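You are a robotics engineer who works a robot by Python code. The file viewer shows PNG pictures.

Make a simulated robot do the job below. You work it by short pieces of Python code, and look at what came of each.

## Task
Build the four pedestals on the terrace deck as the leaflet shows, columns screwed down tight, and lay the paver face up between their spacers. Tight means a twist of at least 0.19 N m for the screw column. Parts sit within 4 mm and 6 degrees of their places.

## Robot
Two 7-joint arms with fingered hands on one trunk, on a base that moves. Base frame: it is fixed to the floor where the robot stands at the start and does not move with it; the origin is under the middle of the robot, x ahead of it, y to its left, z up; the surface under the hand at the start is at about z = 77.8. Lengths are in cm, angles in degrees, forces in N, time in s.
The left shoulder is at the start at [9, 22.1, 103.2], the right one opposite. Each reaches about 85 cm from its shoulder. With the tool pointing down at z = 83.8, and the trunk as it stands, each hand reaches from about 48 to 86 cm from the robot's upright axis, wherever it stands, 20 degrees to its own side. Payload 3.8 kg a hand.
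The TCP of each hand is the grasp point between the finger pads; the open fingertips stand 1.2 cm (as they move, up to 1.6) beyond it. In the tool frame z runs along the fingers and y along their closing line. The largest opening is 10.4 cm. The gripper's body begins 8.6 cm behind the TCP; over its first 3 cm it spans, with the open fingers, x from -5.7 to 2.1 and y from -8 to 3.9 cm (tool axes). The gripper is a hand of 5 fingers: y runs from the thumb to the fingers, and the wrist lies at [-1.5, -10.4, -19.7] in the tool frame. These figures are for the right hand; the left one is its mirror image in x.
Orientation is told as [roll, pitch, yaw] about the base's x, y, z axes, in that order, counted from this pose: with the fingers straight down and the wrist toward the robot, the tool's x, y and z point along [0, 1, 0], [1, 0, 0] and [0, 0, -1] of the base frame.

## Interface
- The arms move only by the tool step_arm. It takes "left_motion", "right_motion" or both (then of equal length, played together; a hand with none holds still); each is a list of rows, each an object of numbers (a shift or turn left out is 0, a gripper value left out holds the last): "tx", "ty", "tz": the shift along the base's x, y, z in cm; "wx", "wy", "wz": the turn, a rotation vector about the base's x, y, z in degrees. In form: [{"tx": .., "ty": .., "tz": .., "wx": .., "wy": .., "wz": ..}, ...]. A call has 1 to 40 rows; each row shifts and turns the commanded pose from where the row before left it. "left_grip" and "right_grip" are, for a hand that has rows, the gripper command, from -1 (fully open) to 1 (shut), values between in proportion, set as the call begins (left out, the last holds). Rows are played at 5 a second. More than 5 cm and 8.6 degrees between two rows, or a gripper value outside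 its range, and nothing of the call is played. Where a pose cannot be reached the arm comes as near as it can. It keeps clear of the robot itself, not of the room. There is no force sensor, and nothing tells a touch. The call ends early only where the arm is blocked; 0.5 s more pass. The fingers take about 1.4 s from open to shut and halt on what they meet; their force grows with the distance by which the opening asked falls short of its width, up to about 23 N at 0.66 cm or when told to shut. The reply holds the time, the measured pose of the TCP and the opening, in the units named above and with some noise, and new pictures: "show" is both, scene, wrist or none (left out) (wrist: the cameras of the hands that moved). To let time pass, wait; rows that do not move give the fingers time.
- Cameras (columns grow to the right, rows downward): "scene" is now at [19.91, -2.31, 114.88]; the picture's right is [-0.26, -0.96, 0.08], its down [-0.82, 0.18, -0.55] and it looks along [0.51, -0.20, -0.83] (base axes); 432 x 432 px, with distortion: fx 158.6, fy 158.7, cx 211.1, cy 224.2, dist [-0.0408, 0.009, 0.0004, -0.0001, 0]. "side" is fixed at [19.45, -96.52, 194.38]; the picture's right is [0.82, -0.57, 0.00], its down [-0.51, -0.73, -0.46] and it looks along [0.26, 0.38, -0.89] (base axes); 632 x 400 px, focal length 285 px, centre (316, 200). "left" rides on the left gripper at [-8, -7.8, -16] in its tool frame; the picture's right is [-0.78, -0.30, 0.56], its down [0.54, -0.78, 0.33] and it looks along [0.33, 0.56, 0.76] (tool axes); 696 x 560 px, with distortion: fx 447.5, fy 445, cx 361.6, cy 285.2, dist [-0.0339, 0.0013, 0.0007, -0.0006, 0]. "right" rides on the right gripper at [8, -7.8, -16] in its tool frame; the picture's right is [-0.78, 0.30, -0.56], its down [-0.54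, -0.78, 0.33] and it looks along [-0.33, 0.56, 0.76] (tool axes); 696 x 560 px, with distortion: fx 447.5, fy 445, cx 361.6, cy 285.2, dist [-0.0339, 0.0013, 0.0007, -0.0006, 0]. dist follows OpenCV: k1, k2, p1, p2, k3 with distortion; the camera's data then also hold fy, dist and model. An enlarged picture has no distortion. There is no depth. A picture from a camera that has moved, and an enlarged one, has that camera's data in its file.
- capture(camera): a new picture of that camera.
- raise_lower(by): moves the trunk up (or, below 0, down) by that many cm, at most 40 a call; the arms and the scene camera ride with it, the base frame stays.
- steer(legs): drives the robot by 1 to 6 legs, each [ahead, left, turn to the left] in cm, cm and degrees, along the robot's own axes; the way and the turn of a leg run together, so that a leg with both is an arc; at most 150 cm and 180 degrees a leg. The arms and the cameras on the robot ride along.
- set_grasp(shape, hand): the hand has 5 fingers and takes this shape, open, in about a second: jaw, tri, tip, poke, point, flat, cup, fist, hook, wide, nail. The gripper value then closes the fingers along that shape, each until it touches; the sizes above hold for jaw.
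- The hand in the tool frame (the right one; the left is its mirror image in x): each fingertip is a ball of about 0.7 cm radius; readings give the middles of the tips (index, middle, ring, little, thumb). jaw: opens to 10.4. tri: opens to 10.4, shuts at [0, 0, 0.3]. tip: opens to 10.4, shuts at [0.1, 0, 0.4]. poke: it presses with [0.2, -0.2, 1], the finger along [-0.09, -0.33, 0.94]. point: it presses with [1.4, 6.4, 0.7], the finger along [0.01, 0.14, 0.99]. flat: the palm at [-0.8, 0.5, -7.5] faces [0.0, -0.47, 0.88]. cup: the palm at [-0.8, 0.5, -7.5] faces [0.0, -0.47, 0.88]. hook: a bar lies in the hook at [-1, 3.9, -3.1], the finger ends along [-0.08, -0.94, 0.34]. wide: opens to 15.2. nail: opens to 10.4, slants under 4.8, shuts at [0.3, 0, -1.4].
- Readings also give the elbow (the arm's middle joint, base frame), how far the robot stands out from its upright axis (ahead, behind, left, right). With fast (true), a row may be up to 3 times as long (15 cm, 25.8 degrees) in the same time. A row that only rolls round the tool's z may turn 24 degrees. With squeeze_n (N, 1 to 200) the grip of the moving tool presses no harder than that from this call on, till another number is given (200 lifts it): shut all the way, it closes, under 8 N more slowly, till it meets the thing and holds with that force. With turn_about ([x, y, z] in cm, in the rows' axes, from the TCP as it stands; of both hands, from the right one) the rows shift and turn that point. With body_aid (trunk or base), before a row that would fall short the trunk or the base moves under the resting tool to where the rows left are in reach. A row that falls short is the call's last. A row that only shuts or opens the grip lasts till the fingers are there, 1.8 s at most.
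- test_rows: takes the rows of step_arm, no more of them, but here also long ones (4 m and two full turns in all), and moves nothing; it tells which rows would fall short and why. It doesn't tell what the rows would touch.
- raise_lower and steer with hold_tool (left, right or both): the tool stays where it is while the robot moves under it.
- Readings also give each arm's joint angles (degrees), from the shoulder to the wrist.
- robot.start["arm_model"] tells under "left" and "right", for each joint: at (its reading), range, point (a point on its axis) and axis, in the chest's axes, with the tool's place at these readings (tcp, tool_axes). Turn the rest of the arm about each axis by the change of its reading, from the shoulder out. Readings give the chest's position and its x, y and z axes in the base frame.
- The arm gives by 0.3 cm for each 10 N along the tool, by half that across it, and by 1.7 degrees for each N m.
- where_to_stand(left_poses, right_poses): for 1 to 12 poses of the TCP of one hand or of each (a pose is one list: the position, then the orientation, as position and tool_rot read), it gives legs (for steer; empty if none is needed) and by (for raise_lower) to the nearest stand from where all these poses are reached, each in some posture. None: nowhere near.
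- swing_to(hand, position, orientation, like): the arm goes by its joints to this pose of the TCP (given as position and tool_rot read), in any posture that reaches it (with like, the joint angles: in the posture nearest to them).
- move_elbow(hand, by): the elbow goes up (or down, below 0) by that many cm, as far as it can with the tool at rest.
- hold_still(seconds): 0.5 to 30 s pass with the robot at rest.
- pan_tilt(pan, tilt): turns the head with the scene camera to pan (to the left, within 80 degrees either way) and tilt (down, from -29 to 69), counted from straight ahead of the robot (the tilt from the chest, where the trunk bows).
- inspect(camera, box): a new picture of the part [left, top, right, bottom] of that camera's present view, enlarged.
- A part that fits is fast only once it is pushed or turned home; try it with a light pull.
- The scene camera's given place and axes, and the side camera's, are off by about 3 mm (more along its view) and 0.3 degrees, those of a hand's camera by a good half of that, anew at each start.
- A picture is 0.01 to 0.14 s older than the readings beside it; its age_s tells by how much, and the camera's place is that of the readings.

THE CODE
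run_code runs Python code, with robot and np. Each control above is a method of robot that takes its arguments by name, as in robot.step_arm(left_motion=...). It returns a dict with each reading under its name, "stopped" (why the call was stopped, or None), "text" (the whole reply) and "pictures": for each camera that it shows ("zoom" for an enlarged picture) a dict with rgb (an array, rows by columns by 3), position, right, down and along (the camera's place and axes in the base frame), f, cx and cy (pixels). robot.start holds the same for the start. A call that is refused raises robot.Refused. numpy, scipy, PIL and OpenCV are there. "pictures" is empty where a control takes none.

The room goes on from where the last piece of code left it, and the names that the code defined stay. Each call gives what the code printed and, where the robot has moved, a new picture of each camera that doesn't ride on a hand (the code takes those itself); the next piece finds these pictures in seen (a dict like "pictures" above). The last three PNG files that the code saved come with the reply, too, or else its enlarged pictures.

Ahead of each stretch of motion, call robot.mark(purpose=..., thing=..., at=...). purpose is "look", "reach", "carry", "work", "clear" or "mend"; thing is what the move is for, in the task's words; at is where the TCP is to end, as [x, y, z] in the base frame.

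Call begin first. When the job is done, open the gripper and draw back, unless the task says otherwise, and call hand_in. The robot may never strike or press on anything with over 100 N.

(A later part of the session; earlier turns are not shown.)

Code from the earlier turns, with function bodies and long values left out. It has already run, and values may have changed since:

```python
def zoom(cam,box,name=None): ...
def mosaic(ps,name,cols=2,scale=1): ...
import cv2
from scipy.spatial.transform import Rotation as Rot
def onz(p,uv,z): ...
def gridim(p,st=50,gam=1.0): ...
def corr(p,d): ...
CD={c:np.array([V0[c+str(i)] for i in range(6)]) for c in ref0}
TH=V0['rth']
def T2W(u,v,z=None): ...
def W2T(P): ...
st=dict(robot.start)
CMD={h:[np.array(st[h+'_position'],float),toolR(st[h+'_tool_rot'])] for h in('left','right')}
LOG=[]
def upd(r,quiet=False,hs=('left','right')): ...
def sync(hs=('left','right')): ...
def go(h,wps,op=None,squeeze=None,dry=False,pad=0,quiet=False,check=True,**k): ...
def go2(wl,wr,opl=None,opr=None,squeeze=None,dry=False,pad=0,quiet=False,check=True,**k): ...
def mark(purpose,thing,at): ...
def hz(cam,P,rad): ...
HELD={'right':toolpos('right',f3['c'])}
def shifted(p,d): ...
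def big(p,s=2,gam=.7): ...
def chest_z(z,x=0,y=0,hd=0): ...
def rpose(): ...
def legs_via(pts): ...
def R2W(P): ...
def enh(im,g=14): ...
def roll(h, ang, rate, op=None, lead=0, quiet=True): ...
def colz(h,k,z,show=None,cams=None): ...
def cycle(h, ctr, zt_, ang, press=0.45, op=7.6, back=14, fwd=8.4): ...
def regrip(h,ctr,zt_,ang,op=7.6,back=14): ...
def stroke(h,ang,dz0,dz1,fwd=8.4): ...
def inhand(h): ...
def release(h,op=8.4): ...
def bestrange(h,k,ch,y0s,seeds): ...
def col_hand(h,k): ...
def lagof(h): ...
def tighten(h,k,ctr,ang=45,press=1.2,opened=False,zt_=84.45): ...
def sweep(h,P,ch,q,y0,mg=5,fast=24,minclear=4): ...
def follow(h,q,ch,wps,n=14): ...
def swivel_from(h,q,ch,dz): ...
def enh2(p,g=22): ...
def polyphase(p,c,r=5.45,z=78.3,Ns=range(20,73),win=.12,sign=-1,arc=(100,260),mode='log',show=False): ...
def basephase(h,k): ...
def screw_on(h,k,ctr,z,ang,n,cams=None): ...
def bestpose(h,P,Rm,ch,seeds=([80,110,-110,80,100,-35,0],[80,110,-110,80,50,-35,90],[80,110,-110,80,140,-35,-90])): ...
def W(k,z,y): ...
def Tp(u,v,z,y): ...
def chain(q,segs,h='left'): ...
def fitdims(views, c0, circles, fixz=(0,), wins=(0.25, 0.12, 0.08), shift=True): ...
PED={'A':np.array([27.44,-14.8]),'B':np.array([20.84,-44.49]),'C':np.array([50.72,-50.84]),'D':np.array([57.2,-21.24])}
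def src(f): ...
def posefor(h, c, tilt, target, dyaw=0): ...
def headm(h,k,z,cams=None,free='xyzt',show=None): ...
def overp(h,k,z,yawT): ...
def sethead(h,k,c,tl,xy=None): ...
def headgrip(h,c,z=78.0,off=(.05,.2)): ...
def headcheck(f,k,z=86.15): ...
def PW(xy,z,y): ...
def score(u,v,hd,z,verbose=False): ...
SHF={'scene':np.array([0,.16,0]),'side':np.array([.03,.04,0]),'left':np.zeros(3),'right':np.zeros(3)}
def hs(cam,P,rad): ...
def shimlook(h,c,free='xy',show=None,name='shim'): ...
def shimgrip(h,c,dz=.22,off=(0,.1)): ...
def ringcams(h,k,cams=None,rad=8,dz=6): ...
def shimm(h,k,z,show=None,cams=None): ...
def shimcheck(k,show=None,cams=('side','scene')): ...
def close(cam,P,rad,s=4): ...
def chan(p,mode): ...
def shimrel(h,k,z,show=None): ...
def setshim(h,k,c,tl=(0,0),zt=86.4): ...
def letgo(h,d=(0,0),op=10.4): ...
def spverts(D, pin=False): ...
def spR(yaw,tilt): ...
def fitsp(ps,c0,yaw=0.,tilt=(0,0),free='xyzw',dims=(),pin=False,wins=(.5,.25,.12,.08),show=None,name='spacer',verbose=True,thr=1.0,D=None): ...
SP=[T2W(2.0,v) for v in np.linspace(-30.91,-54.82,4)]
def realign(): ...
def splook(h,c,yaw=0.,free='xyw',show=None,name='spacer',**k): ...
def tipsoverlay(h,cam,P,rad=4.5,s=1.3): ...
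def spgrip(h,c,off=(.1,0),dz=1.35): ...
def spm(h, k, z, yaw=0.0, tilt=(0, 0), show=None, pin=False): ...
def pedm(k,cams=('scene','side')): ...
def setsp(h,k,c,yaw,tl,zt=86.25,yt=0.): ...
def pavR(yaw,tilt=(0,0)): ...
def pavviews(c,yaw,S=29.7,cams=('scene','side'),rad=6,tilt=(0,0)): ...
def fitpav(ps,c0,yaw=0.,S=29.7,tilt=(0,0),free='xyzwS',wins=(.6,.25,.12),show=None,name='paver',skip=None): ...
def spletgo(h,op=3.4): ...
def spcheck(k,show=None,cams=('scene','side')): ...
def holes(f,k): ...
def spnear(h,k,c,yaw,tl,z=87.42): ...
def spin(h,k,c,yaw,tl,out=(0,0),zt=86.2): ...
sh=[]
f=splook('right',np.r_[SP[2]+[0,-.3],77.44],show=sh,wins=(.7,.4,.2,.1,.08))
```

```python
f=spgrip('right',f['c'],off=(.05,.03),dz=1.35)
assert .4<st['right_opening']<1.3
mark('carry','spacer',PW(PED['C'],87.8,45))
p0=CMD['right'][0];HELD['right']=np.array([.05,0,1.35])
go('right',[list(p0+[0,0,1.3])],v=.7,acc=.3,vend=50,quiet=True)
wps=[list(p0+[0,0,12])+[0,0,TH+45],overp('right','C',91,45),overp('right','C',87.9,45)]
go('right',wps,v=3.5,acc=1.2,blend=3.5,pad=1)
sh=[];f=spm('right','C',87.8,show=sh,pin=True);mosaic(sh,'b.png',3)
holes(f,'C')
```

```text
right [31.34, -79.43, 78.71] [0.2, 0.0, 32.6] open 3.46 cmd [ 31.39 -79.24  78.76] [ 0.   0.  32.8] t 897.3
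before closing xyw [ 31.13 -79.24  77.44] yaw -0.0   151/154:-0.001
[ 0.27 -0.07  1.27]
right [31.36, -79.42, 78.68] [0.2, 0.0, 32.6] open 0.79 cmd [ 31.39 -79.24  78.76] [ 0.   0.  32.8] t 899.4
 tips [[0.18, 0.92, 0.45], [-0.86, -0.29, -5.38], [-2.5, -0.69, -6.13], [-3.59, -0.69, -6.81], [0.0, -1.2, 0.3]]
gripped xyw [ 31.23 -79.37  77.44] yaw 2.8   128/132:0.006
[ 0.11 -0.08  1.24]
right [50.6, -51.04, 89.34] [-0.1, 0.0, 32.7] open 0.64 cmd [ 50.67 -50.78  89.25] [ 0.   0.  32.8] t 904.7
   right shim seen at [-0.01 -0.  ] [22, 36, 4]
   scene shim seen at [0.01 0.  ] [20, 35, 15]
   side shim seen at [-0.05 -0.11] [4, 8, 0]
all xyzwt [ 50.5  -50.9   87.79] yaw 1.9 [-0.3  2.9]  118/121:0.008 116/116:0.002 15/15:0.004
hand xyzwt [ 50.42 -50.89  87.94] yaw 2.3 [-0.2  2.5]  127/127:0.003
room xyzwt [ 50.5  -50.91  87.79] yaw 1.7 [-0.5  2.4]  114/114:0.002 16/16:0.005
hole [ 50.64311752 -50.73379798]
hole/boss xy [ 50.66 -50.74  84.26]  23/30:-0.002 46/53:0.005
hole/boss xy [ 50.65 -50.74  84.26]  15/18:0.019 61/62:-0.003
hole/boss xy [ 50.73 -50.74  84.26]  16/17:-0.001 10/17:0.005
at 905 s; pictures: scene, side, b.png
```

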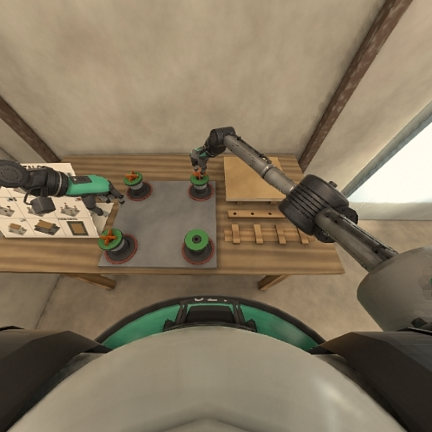

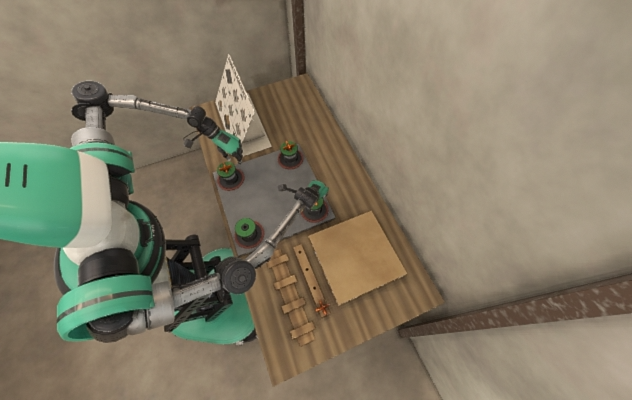

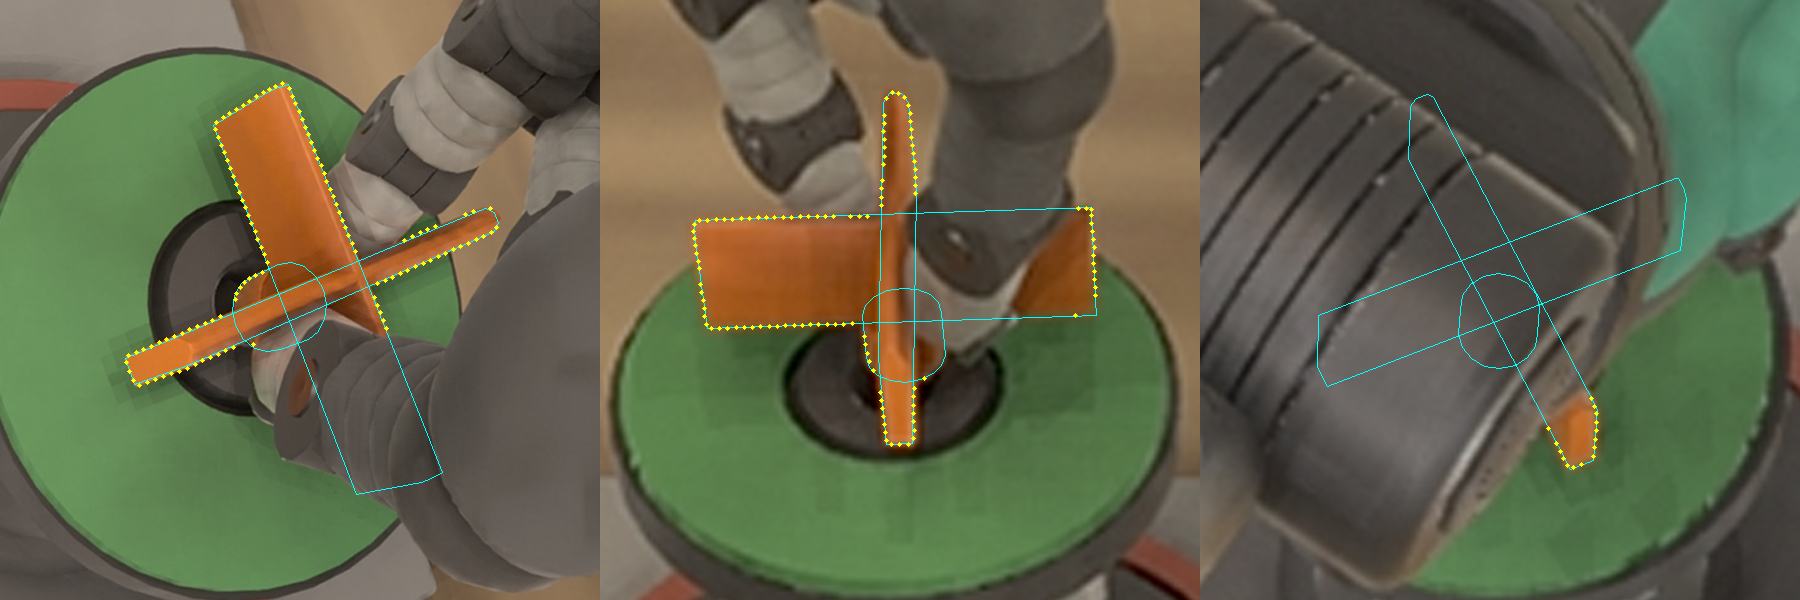

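```python
f=spnear('right','C',[50.49,-50.89,87.83],1.95,(-.3,2.5))
```

```text
right [50.82, -51.04, 88.95] [-1.2, -2.3, 30.9] open 0.64 cmd [ 50.76 -50.63  88.85] [-1.1 -2.3 30.9] t 905.5
   right shim seen at [-0.03 -0.01] [23, 36, 6]
   scene shim seen at [ 0.01 -0.  ] [21, 38, 17]
   side shim seen at [ 0.01 -0.05] [6, 12, 2]
all xyzwt [ 50.67 -50.86  87.47] yaw 0.0 [-0.6  0.8]  112/124:0.003 108/108:0.004 18/18:0.004
hand xyzwt [ 50.63 -50.85  87.53] yaw 0.6 [0.1 0.3]  127/127:0.003
room xyzwt [ 50.68 -50.85  87.45] yaw -0.1 [-0.6  1.1]  109/109:0.003 20/20:0.002
hole [ 50.64311752 -50.73379798]
at 906 s; pictures: scene, side, a.png
```

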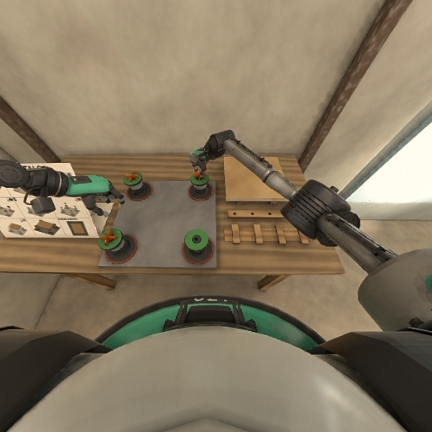

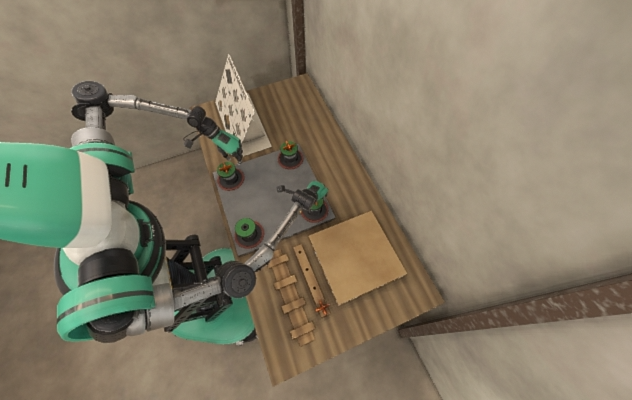

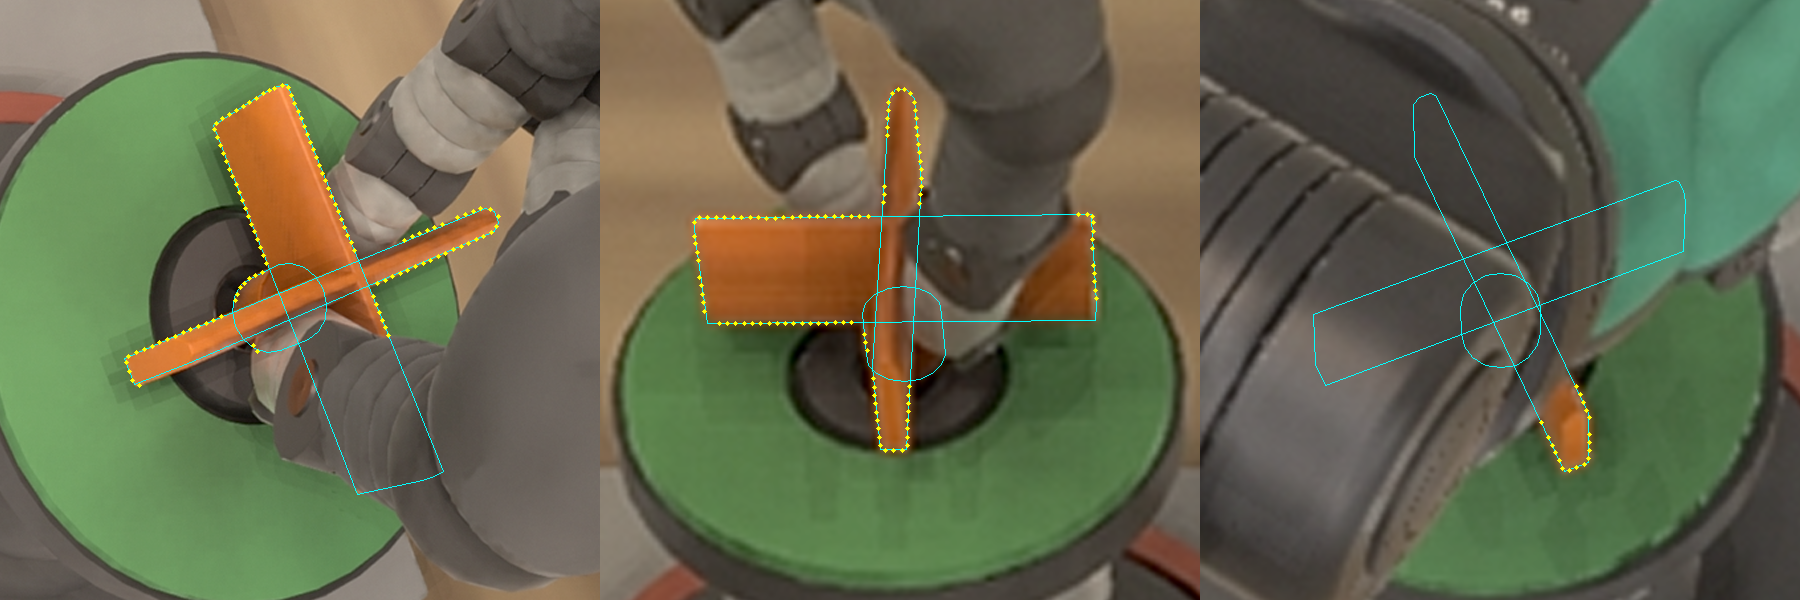

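```python
f=spin('right','C',[50.67,-50.86,87.47],.1,(-.4,.6),out=(.08,-.3))
```

```text
right [50.72, -51.11, 87.87] [-1.1, -3.1, 31.0] open 0.79 cmd [ 50.74 -50.82  87.58] [-1.1 -3.  30.8] t 907.4
   right shim seen at [ 0.01 -0.12] [21, 30, 9]
   scene shim seen at [ 0.01 -0.1 ] [30, 38, 0]
   side shim seen at [0.24 0.1 ] [10, 12, 5]
all xyzwt [ 50.68 -50.83  86.46] yaw -0.5 [-0.1  1.1]  70/89:-0.006 82/82:0.001 15/15:0.002
hand xyzwt [ 50.56 -50.75  86.66] yaw -0.6 [-1.   0.8]  119/122:0.003
room xyzwt [ 50.71 -50.83  86.43] yaw -0.6 [0.6 0.8]  84/84:-0.000 13/13:-0.000
hole [ 50.64311752 -50.73379798]
[[0.13, 0.95, 0.36], [-0.82, -0.26, -5.64], [-2.49, -0.55, -6.34], [-3.6, -0.66, -6.88], [-0.03, -1.15, 0.28]] T [ 15.19 -15.15]
at 907 s; pictures: scene, side, a.png
```

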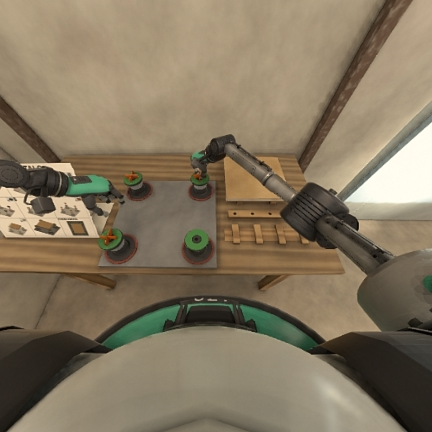

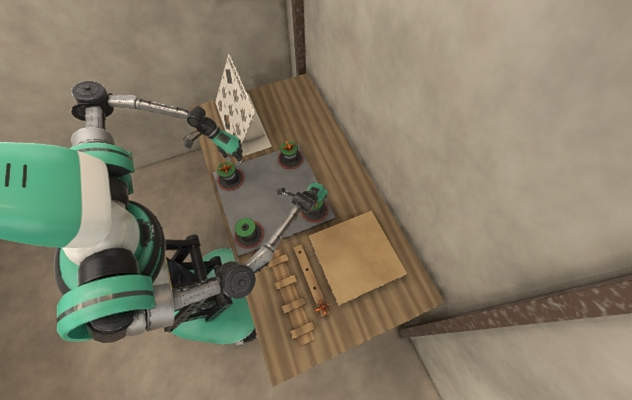

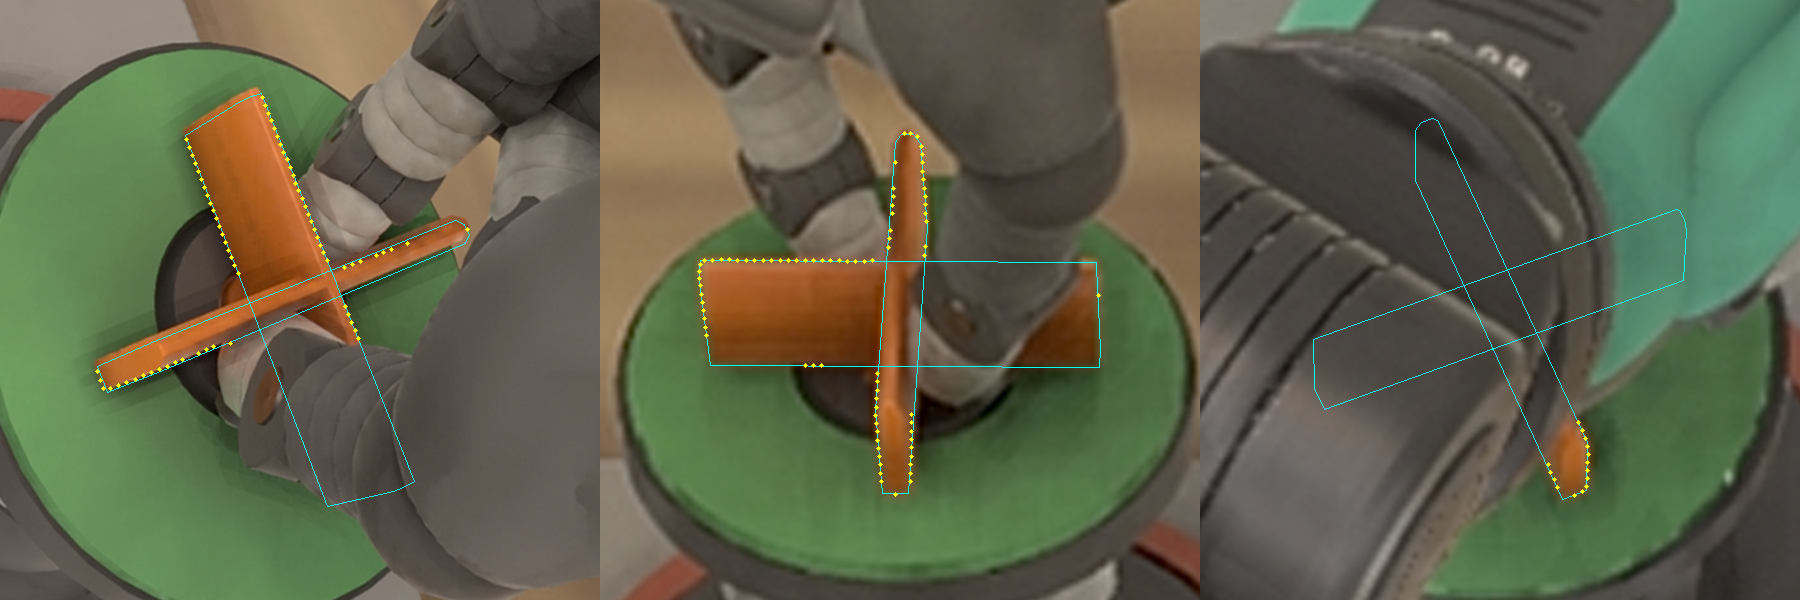

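```python
mark('clear','spacer',PW(PED['C'],92,45))
spletgo('right')
assert st['right_opening']>2.8
mark('reach','spacer',PW(SP[3],78.8,45))
go('right',[list(CMD['right'][0]+[0,0,5.5])+[0,0,TH+45],PW(SP[3]+[.2,-.1],90,45),PW(SP[3]+[.2,-.1],81.3,45)],v=4,blend=3.5,pad=1)
sh=[];f=splook('right',np.r_[SP[3]+[.1,-.25],77.44],show=sh,wins=(.7,.4,.2,.1,.08))
spcheck('C',sh);mosaic(sh,'a.png',3)
```

```text
right [50.74, -51.16, 87.85] [-1.0, -2.9, 30.9] open 3.7 cmd [ 50.74 -50.82  87.82] [-1.1 -3.  30.8] t 908.7
[[-0.01, 2.5, 0.38], [-0.8, -0.42, -4.86], [-2.5, -0.7, -5.78], [-3.56, -0.83, -6.32], [-0.02, -2.83, 0.27]]
right [29.64, -86.94, 81.16] [0.0, 0.0, 32.7] open 3.44 cmd [ 29.61 -86.92  81.3 ] [ 0.   0.  32.8] t 912.8
spacer xyw [ 29.61 -87.07  77.44] yaw 0.4   151/153:0.006
spacer on C xyzwt [ 50.64 -50.85  86.53] yaw -0.7 [-0.2  0.9]  152/154:0.003 161/161:0.004
   T [ 15.16 -15.18]
at 913 s; pictures: scene, side, a.png
```

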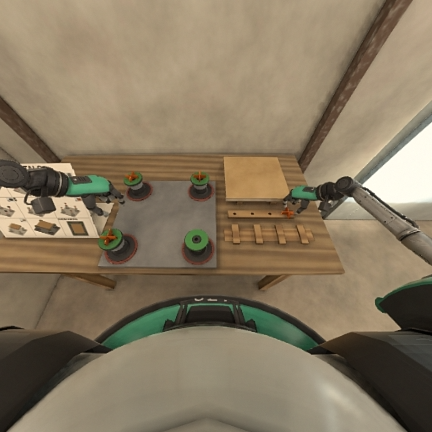

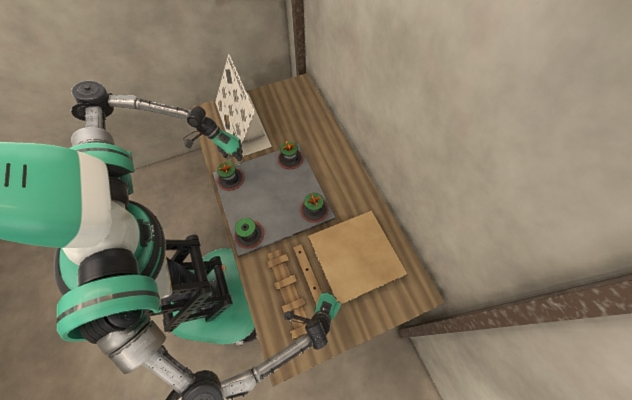

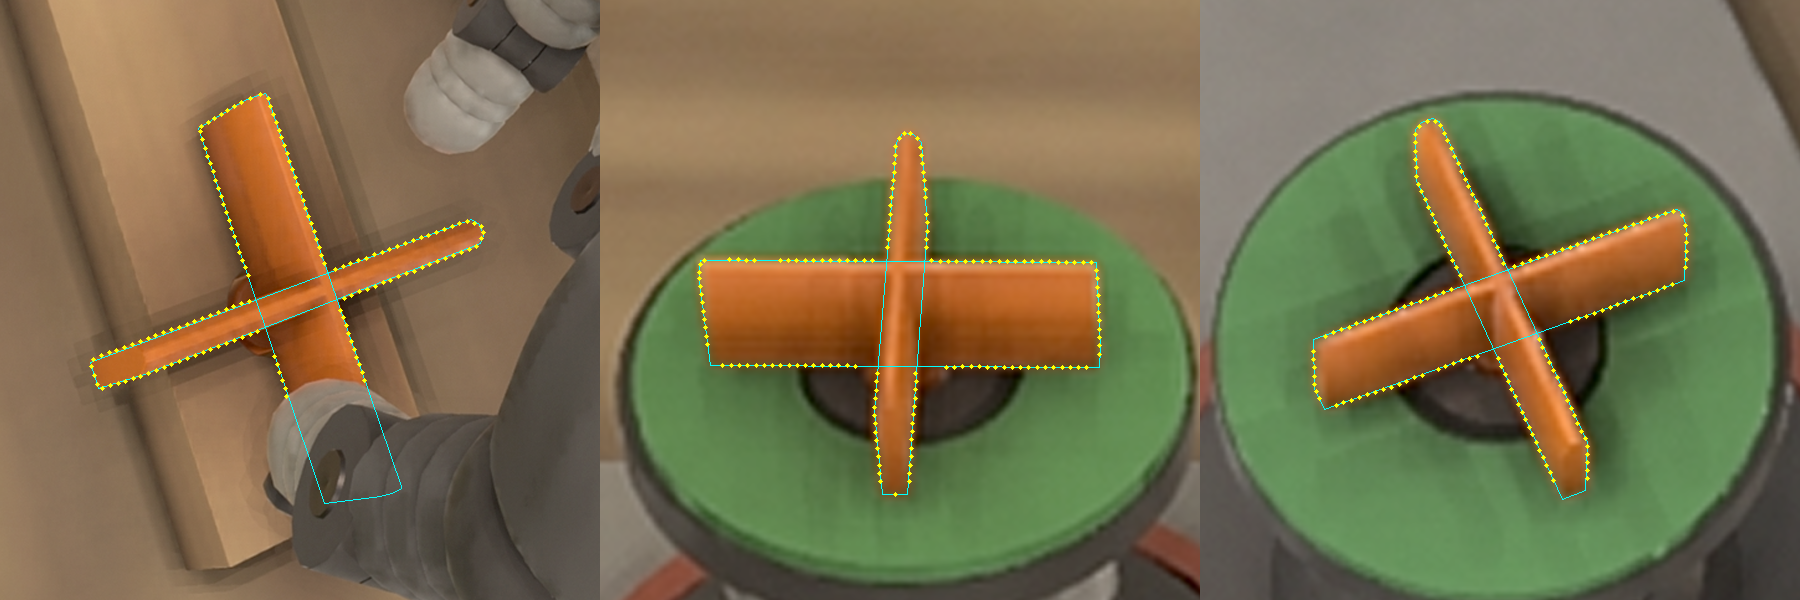

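```python
f=spgrip('right',f['c'],off=(-.03,.03),dz=1.37)
assert .4<st['right_opening']<1.3
mark('carry','spacer',PW(PED['B'],87.8,45))
p0=CMD['right'][0];HELD['right']=np.array([.1,-.05,1.35])
go('right',[list(p0+[0,0,1.3])],v=.7,acc=.3,vend=50,quiet=True)
wps=[list(p0+[0,0,12])+[0,0,TH+45],overp('right','B',91,43),overp('right','B',87.9,43)]
go('right',wps,v=3.5,acc=1.2,blend=3.5,pad=1)
sh=[];f=spm('right','B',87.8,show=sh,pin=True);mosaic(sh,'b.png',3)
holes(f,'B')
```

```text
right [29.47, -87.34, 78.99] [0.1, -0.1, 32.7] open 3.44 cmd [ 29.53 -87.04  78.95] [ 0.   0.  32.8] t 913.9
before closing xyw [ 29.45 -87.02  77.44] yaw 0.1   149/161:0.000
[0.28 0.15 1.55]
right [29.49, -87.32, 79.0] [0.0, -0.1, 32.7] open 0.8 cmd [ 29.53 -87.04  78.95] [ 0.   0.  32.8] t 916.0
 tips [[0.09, 1.2, 0.43], [-0.8, -0.39, -5.39], [-2.51, -0.57, -6.13], [-3.5, -0.69, -6.57], [-0.04, -1.15, 0.25]]
gripped xyw [ 29.51 -87.16  77.44] yaw 1.3   108/135:0.012
[0.13 0.11 1.56]
right [21.04, -44.72, 89.12] [0.0, -0.1, 31.0] open 0.76 cmd [ 21.02 -44.55  89.25] [ 0.   0.  30.8] t 921.5
   right shim seen at [-0.02  0.  ] [22, 37, 4]
   scene shim seen at [-0.02 -0.01] [20, 22, 4]
   side shim seen at [0.02 0.03] [5, 35, 11]
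all xyzwt [ 21.1  -44.41  87.61] yaw -0.4 [2.  0.9]  116/116:0.006 41/41:-0.005 31/31:0.009
hand xyzwt [ 21.08 -44.4   87.65] yaw -0.5 [2.  1.1]  117/117:0.002
room xyzwt [ 21.15 -44.42  87.47] yaw -1.3 [0.6 0.8]  46/46:0.003 28/28:0.005
hole [ 20.93066219 -44.49387906]
hole/boss xy [ 20.92 -44.48  84.26]  24/31:-0.007 45/50:0.003
hole/boss xy [ 20.83 -44.4   84.26]  26/29:0.005 41/47:-0.006
hole/boss xy [ 20.95 -44.49  84.26]  17/22:0.016 36/37:-0.002
at 922 s; pictures: scene, side, b.png
```

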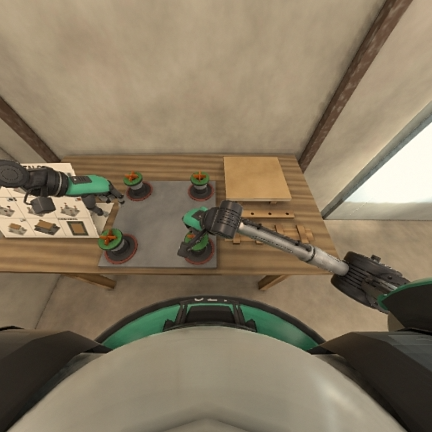

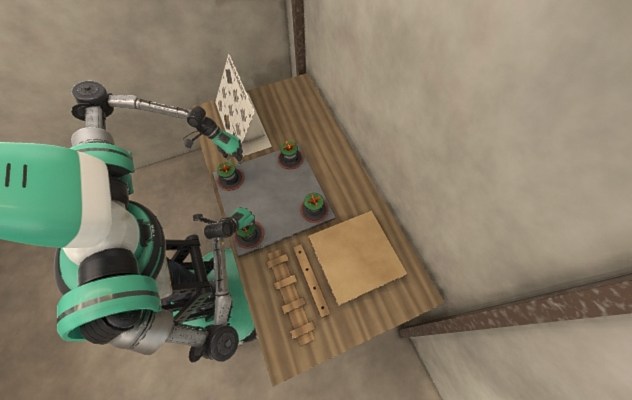

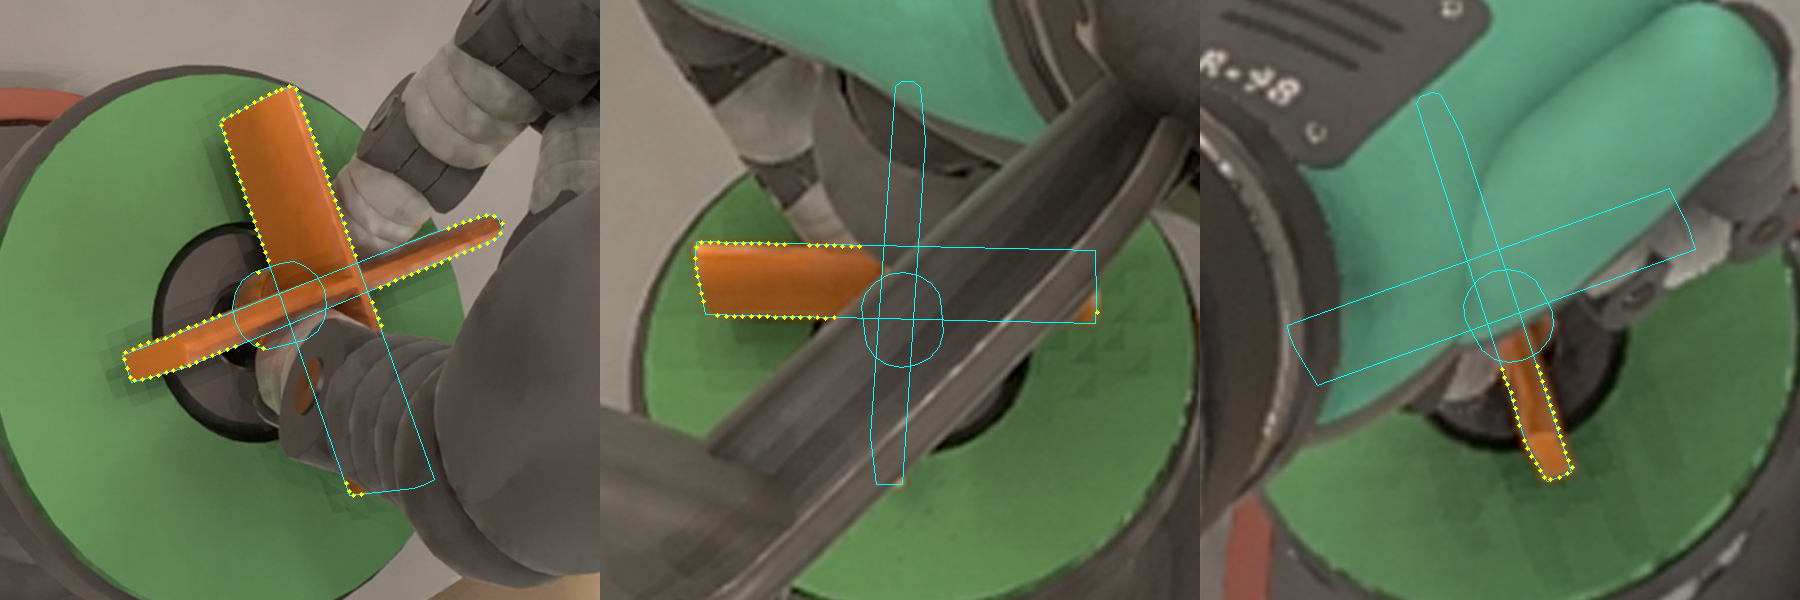

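```python
f=spnear('right','B',[21.11,-44.41,87.58],-.6,(1.7,.9),z=87.4)
```

```text
right [20.73, -44.9, 89.02] [-1.8, 0.1, 31.7] open 0.76 cmd [ 20.82 -44.59  89.07] [-1.9  0.1 31.4] t 922.4
   right shim seen at [0.02 0.01] [23, 35, 5]
   scene shim seen at [-0.19  0.04] [13, 10, 5]
   side shim seen at [0.03 0.04] [6, 30, 13]
all xyzwt [ 20.85 -44.59  87.51] yaw 0.1 [0.4 0.6]  115/116:0.005 29/29:0.008 25/26:0.008
hand xyzwt [ 20.8  -44.58  87.6 ] yaw 0.1 [0.3 0.5]  116/116:0.004
room xyzwt [ 20.89 -44.61  87.4 ] yaw -0.3 [-0.8 -0.5]  44/44:0.002 29/29:0.004
hole [ 20.93066219 -44.49387906]
at 922 s; pictures: scene, side, a.png
```

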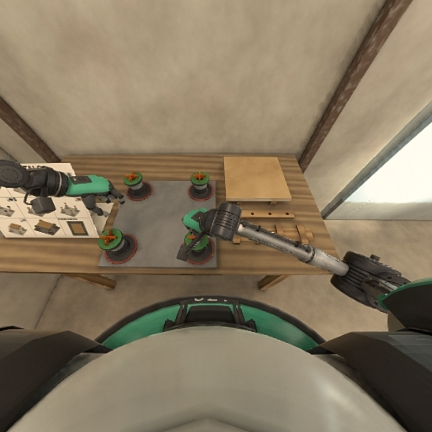

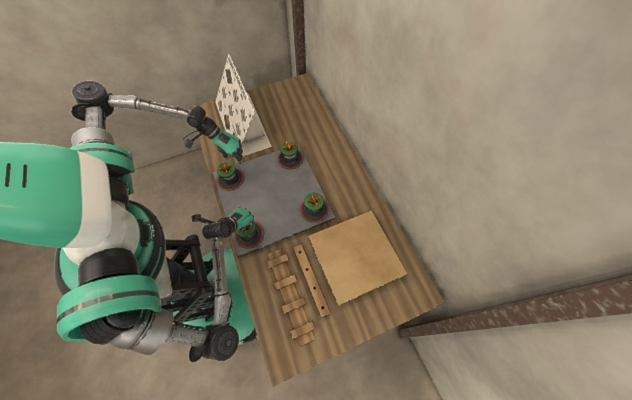

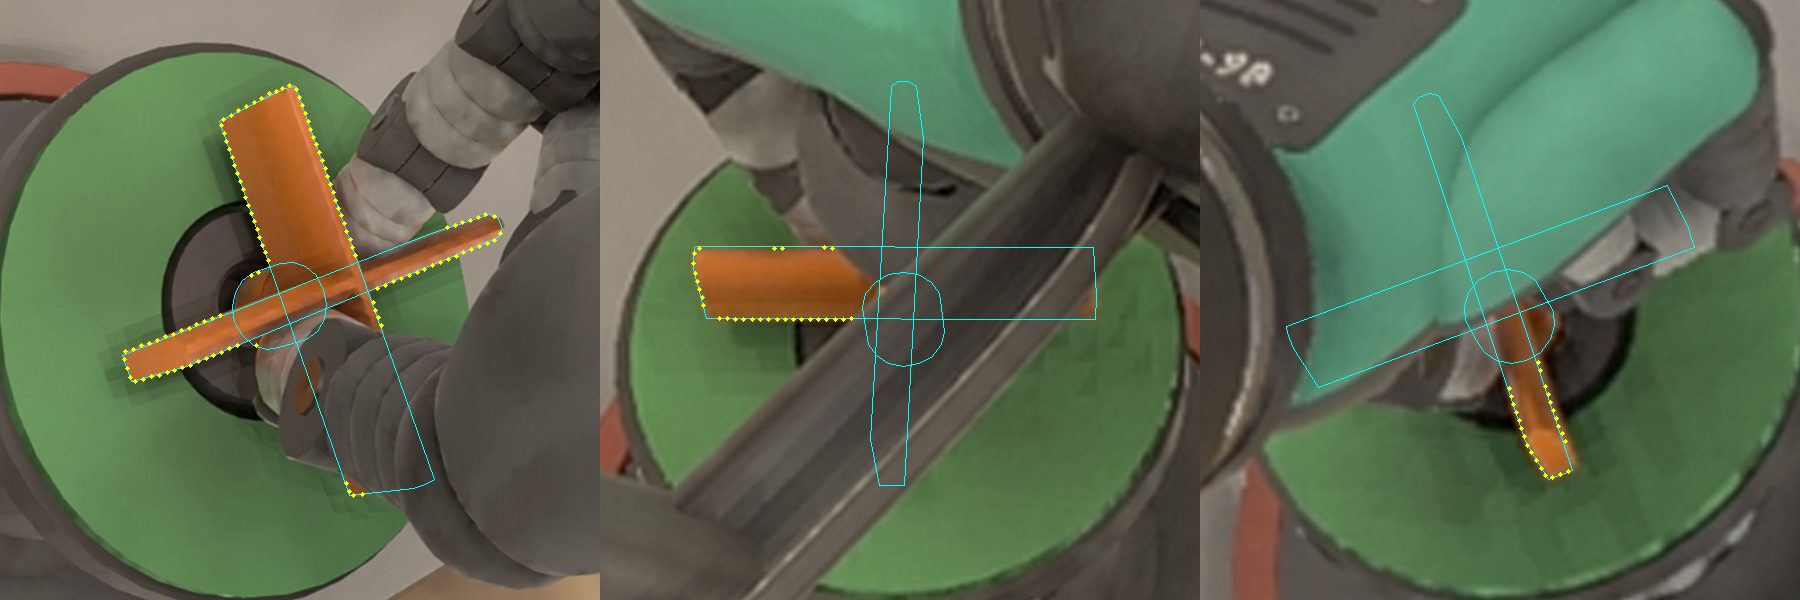

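```python
f=spin('right','B',[20.85,-44.59,87.5],0,(.1,.3),out=(-.03,-.03))
```

```text
right [20.93, -44.74, 87.91] [-2.1, -0.5, 31.6] open 0.57 cmd [ 20.86 -44.51  87.77] [-2.2 -0.1 31.4] t 924.3
   right shim seen at [0.05 0.02] [18, 32, 4]
   scene shim seen at [0.03 0.  ] [14, 7, 5]
   side shim seen at [0.12 0.04] [13, 27, 12]
all xyzwt [ 20.93 -44.47  86.52] yaw 0.3 [0.9 0.3]  116/116:0.006 27/27:-0.010 31/31:0.009
hand xyzwt [ 20.83 -44.46  86.65] yaw -0.0 [0.8 0.4]  117/117:0.004
room xyzwt [ 21.   -44.46  86.31] yaw -1.4 [-0.9  0.3]  23/23:0.001 29/30:-0.001
hole [ 20.93066219 -44.49387906]
[[0.07, 1.11, 0.4], [-0.81, -0.27, -5.66], [-2.51, -0.51, -6.35], [-3.63, -0.66, -6.9], [0.14, -0.98, 0.27]] T [-15.23 -15.22]
at 924 s; pictures: scene, side, a.png
```

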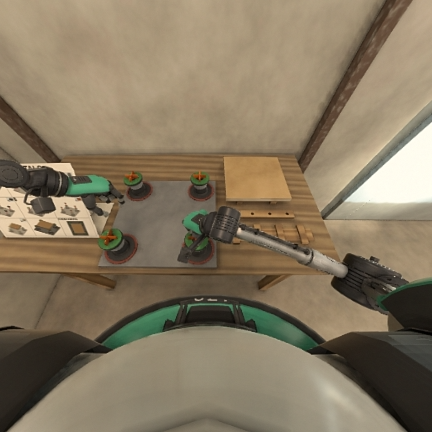

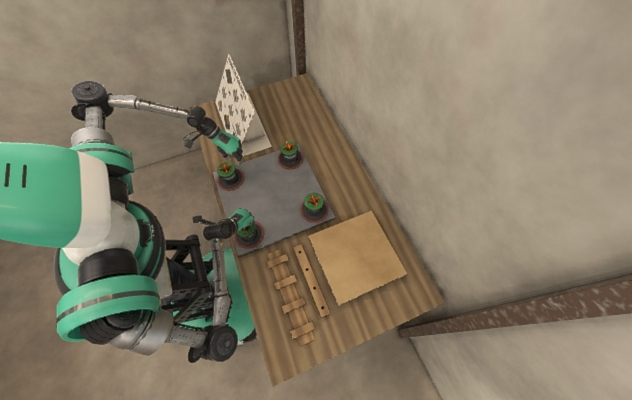

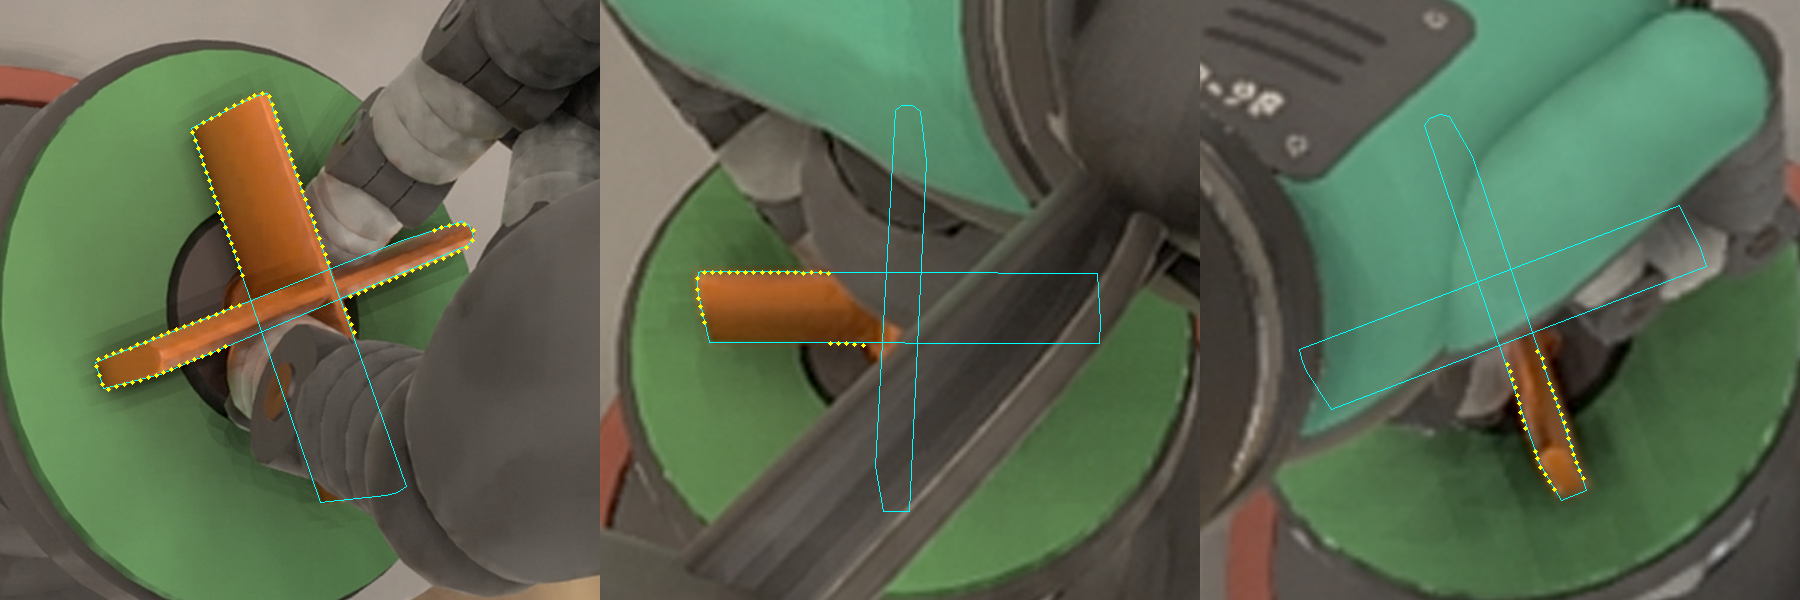

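```python
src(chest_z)
pa=shifted(corr(zoom('scene',[150,240,330,420]),CD['scene']),SHF['scene']);pb=corr(zoom('side',[130,210,330,400]),CD['side'])
mosaic([cv2.resize(gridim(pa,50,.6),None,fx=2,fy=2),cv2.resize(gridim(pb,50,.6),None,fx=2,fy=2)],'a.png',2)
print(pa['rgb'].shape,pb['rgb'].shape,st['stands out'],st['trunk travel left (down, up)'])
print(sorted({(round(l['chest position'][2]),round(np.degrees(np.arcsin(-l['chest axes'][0][2]))),tuple(l['stands out'])) for l in LOG if 'chest position' in l})[::12])
```

```text
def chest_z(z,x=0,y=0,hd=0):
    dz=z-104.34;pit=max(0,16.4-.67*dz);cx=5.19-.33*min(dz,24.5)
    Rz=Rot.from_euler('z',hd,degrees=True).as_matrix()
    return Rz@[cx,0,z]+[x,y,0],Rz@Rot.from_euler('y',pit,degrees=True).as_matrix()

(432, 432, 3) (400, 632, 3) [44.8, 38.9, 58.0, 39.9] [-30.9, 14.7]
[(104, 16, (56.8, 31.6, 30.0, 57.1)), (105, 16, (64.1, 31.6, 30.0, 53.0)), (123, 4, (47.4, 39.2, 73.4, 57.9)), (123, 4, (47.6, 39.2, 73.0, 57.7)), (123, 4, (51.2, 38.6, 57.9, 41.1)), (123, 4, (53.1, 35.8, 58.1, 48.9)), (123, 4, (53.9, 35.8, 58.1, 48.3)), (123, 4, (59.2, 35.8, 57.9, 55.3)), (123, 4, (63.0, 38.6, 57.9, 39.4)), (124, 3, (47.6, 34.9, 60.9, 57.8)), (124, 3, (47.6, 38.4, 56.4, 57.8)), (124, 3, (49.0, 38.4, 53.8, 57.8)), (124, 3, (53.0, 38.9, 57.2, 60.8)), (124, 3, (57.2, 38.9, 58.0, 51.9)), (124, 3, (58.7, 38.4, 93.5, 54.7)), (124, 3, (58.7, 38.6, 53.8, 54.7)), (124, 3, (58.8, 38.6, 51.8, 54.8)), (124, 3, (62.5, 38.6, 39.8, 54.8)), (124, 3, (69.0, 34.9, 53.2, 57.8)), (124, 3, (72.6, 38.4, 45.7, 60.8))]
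at 924 s; pictures: none, as the robot has not moved
```

View /workdir/runs/start0/a.png

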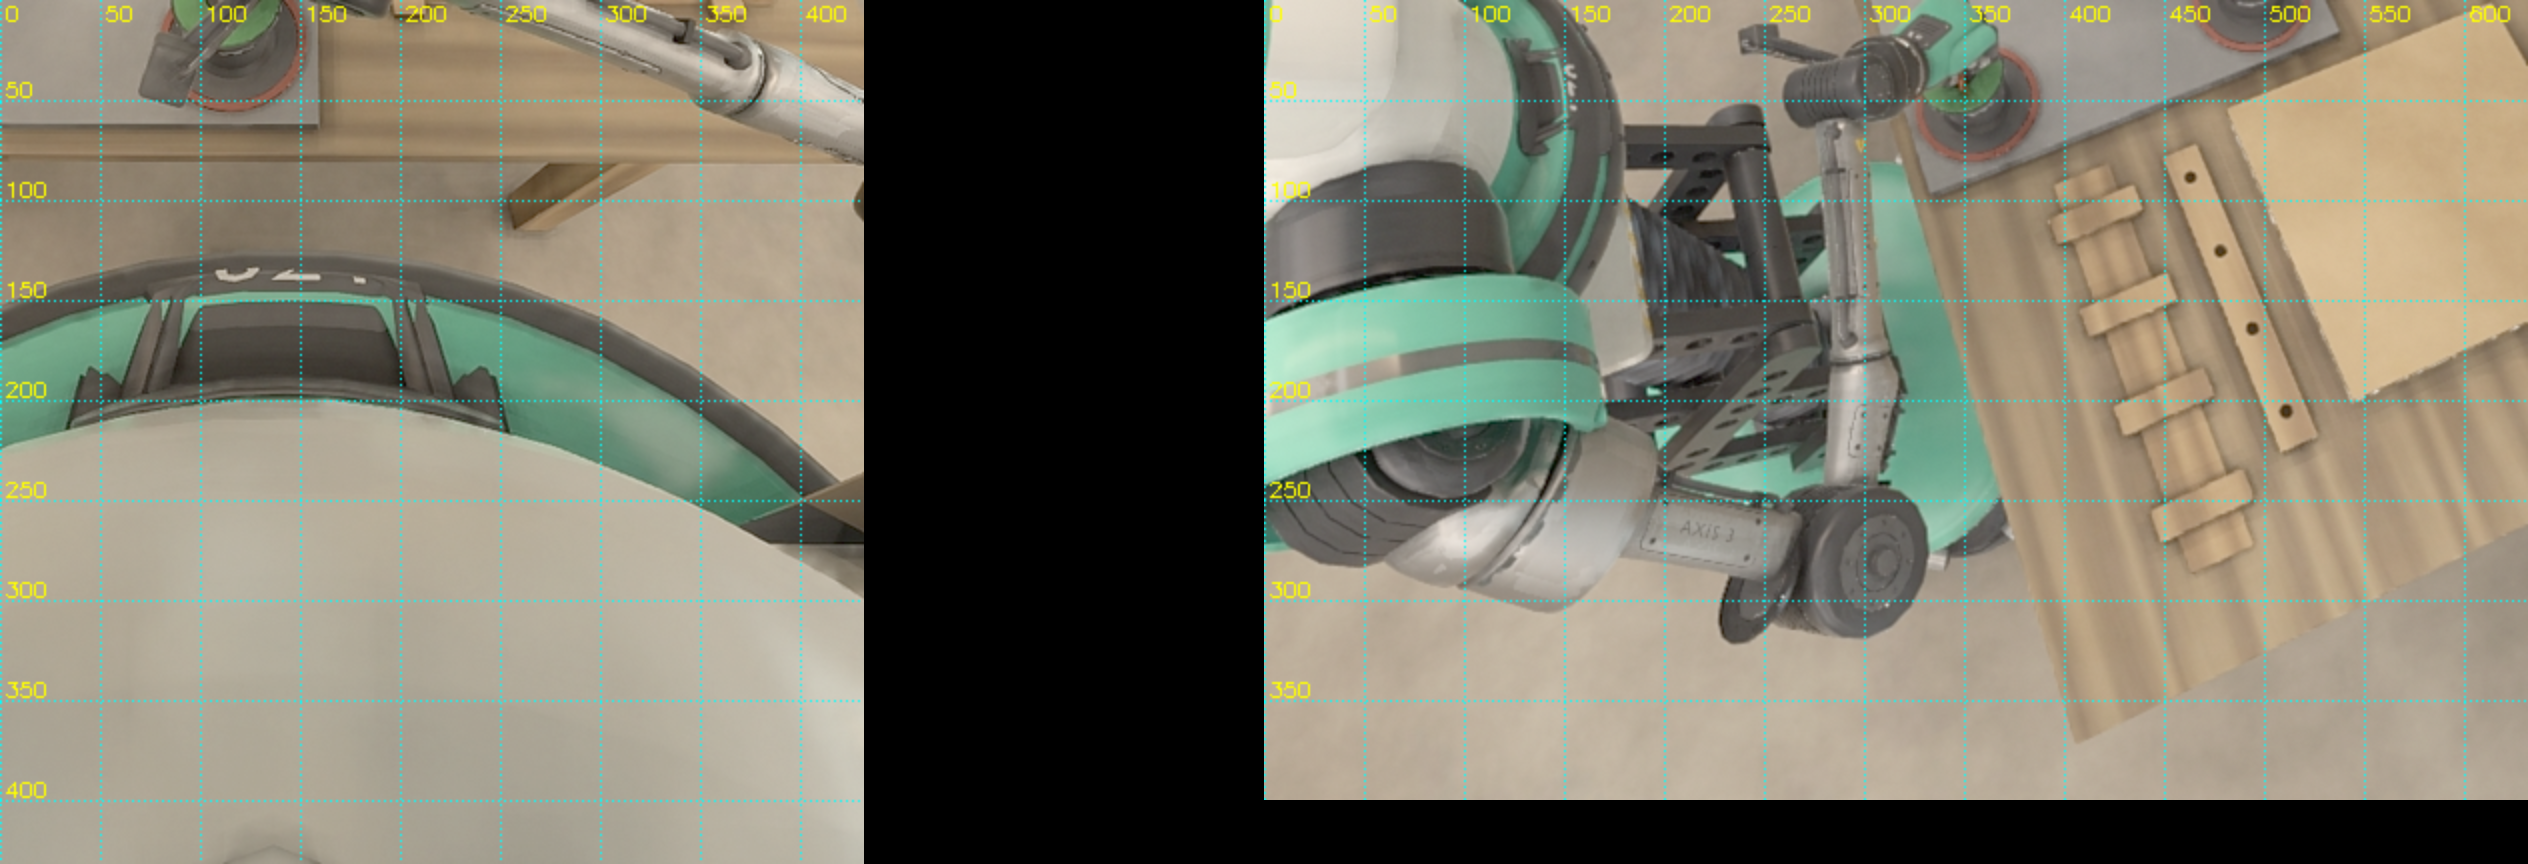

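```python
for uv in ((257,114),(273,114),(255,100)): print('leg',W2T(onz(pa,np.array(uv,float),0)[:2]).round(1))
def inrobot(P):
    x,y,h=rpose();return (Rot.from_euler('z',-h,degrees=True).apply(P-[x,y,0])).round(1)
for uv,z in (((371,255),12),((355,278),12),((338,284),10),((366,240),25),((355,262),25),((335,270),25),((315,82),25),((312,79),10),((290,84),25),((262,100),25)):
    print(uv,inrobot(onz(pb,np.array(uv,float),z)))
for uv,z in (((251,70),75),((251,70),85),((282,160),75),((282,160),85),((178,75),110),((192,170),100)): print('trunk',uv,inrobot(onz(pb,np.array(uv,float),z)))
ims=[close('scene',np.r_[T2W(8,-33.5),78],5),close('scene',np.r_[T2W(8,-50),78],5),big(hz('left',np.r_[T2W(20,-30),79],14),1.2)]
mosaic(ims,'a.png',3)
```

```text
leg [-18.  -59.1]
leg [-18.  -64.7]
leg [-13.3 -59.1]
(371, 255) [ 14.2 -24.6  12. ]
(355, 278) [  8.4 -28.3  12. ]
(338, 284) [  3.3 -27.7  10. ]
(366, 240) [ 16.1 -22.2  25. ]
(355, 262) [ 12.  -26.1  25. ]
(335, 270) [  6.8 -25.9  25. ]
(315, 82) [15.1 24.2 25. ]
(312, 79) [12.  31.8 10. ]
(290, 84) [ 8.3 26.5 25. ]
(262, 100) [-0.3 25.  25. ]
trunk (251, 70) [11.9 11.1 75. ]
trunk (251, 70) [14.5  6.3 85. ]
trunk (282, 160) [13.5 -9.3 75. ]
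trunk (282, 160) [ 16.  -12.4  85. ]
trunk (178, 75) [ 11.2  -2.3 110. ]
trunk (192, 170) [  6.8 -13.1 100. ]
at 924 s; pictures: none, as the robot has not moved
```

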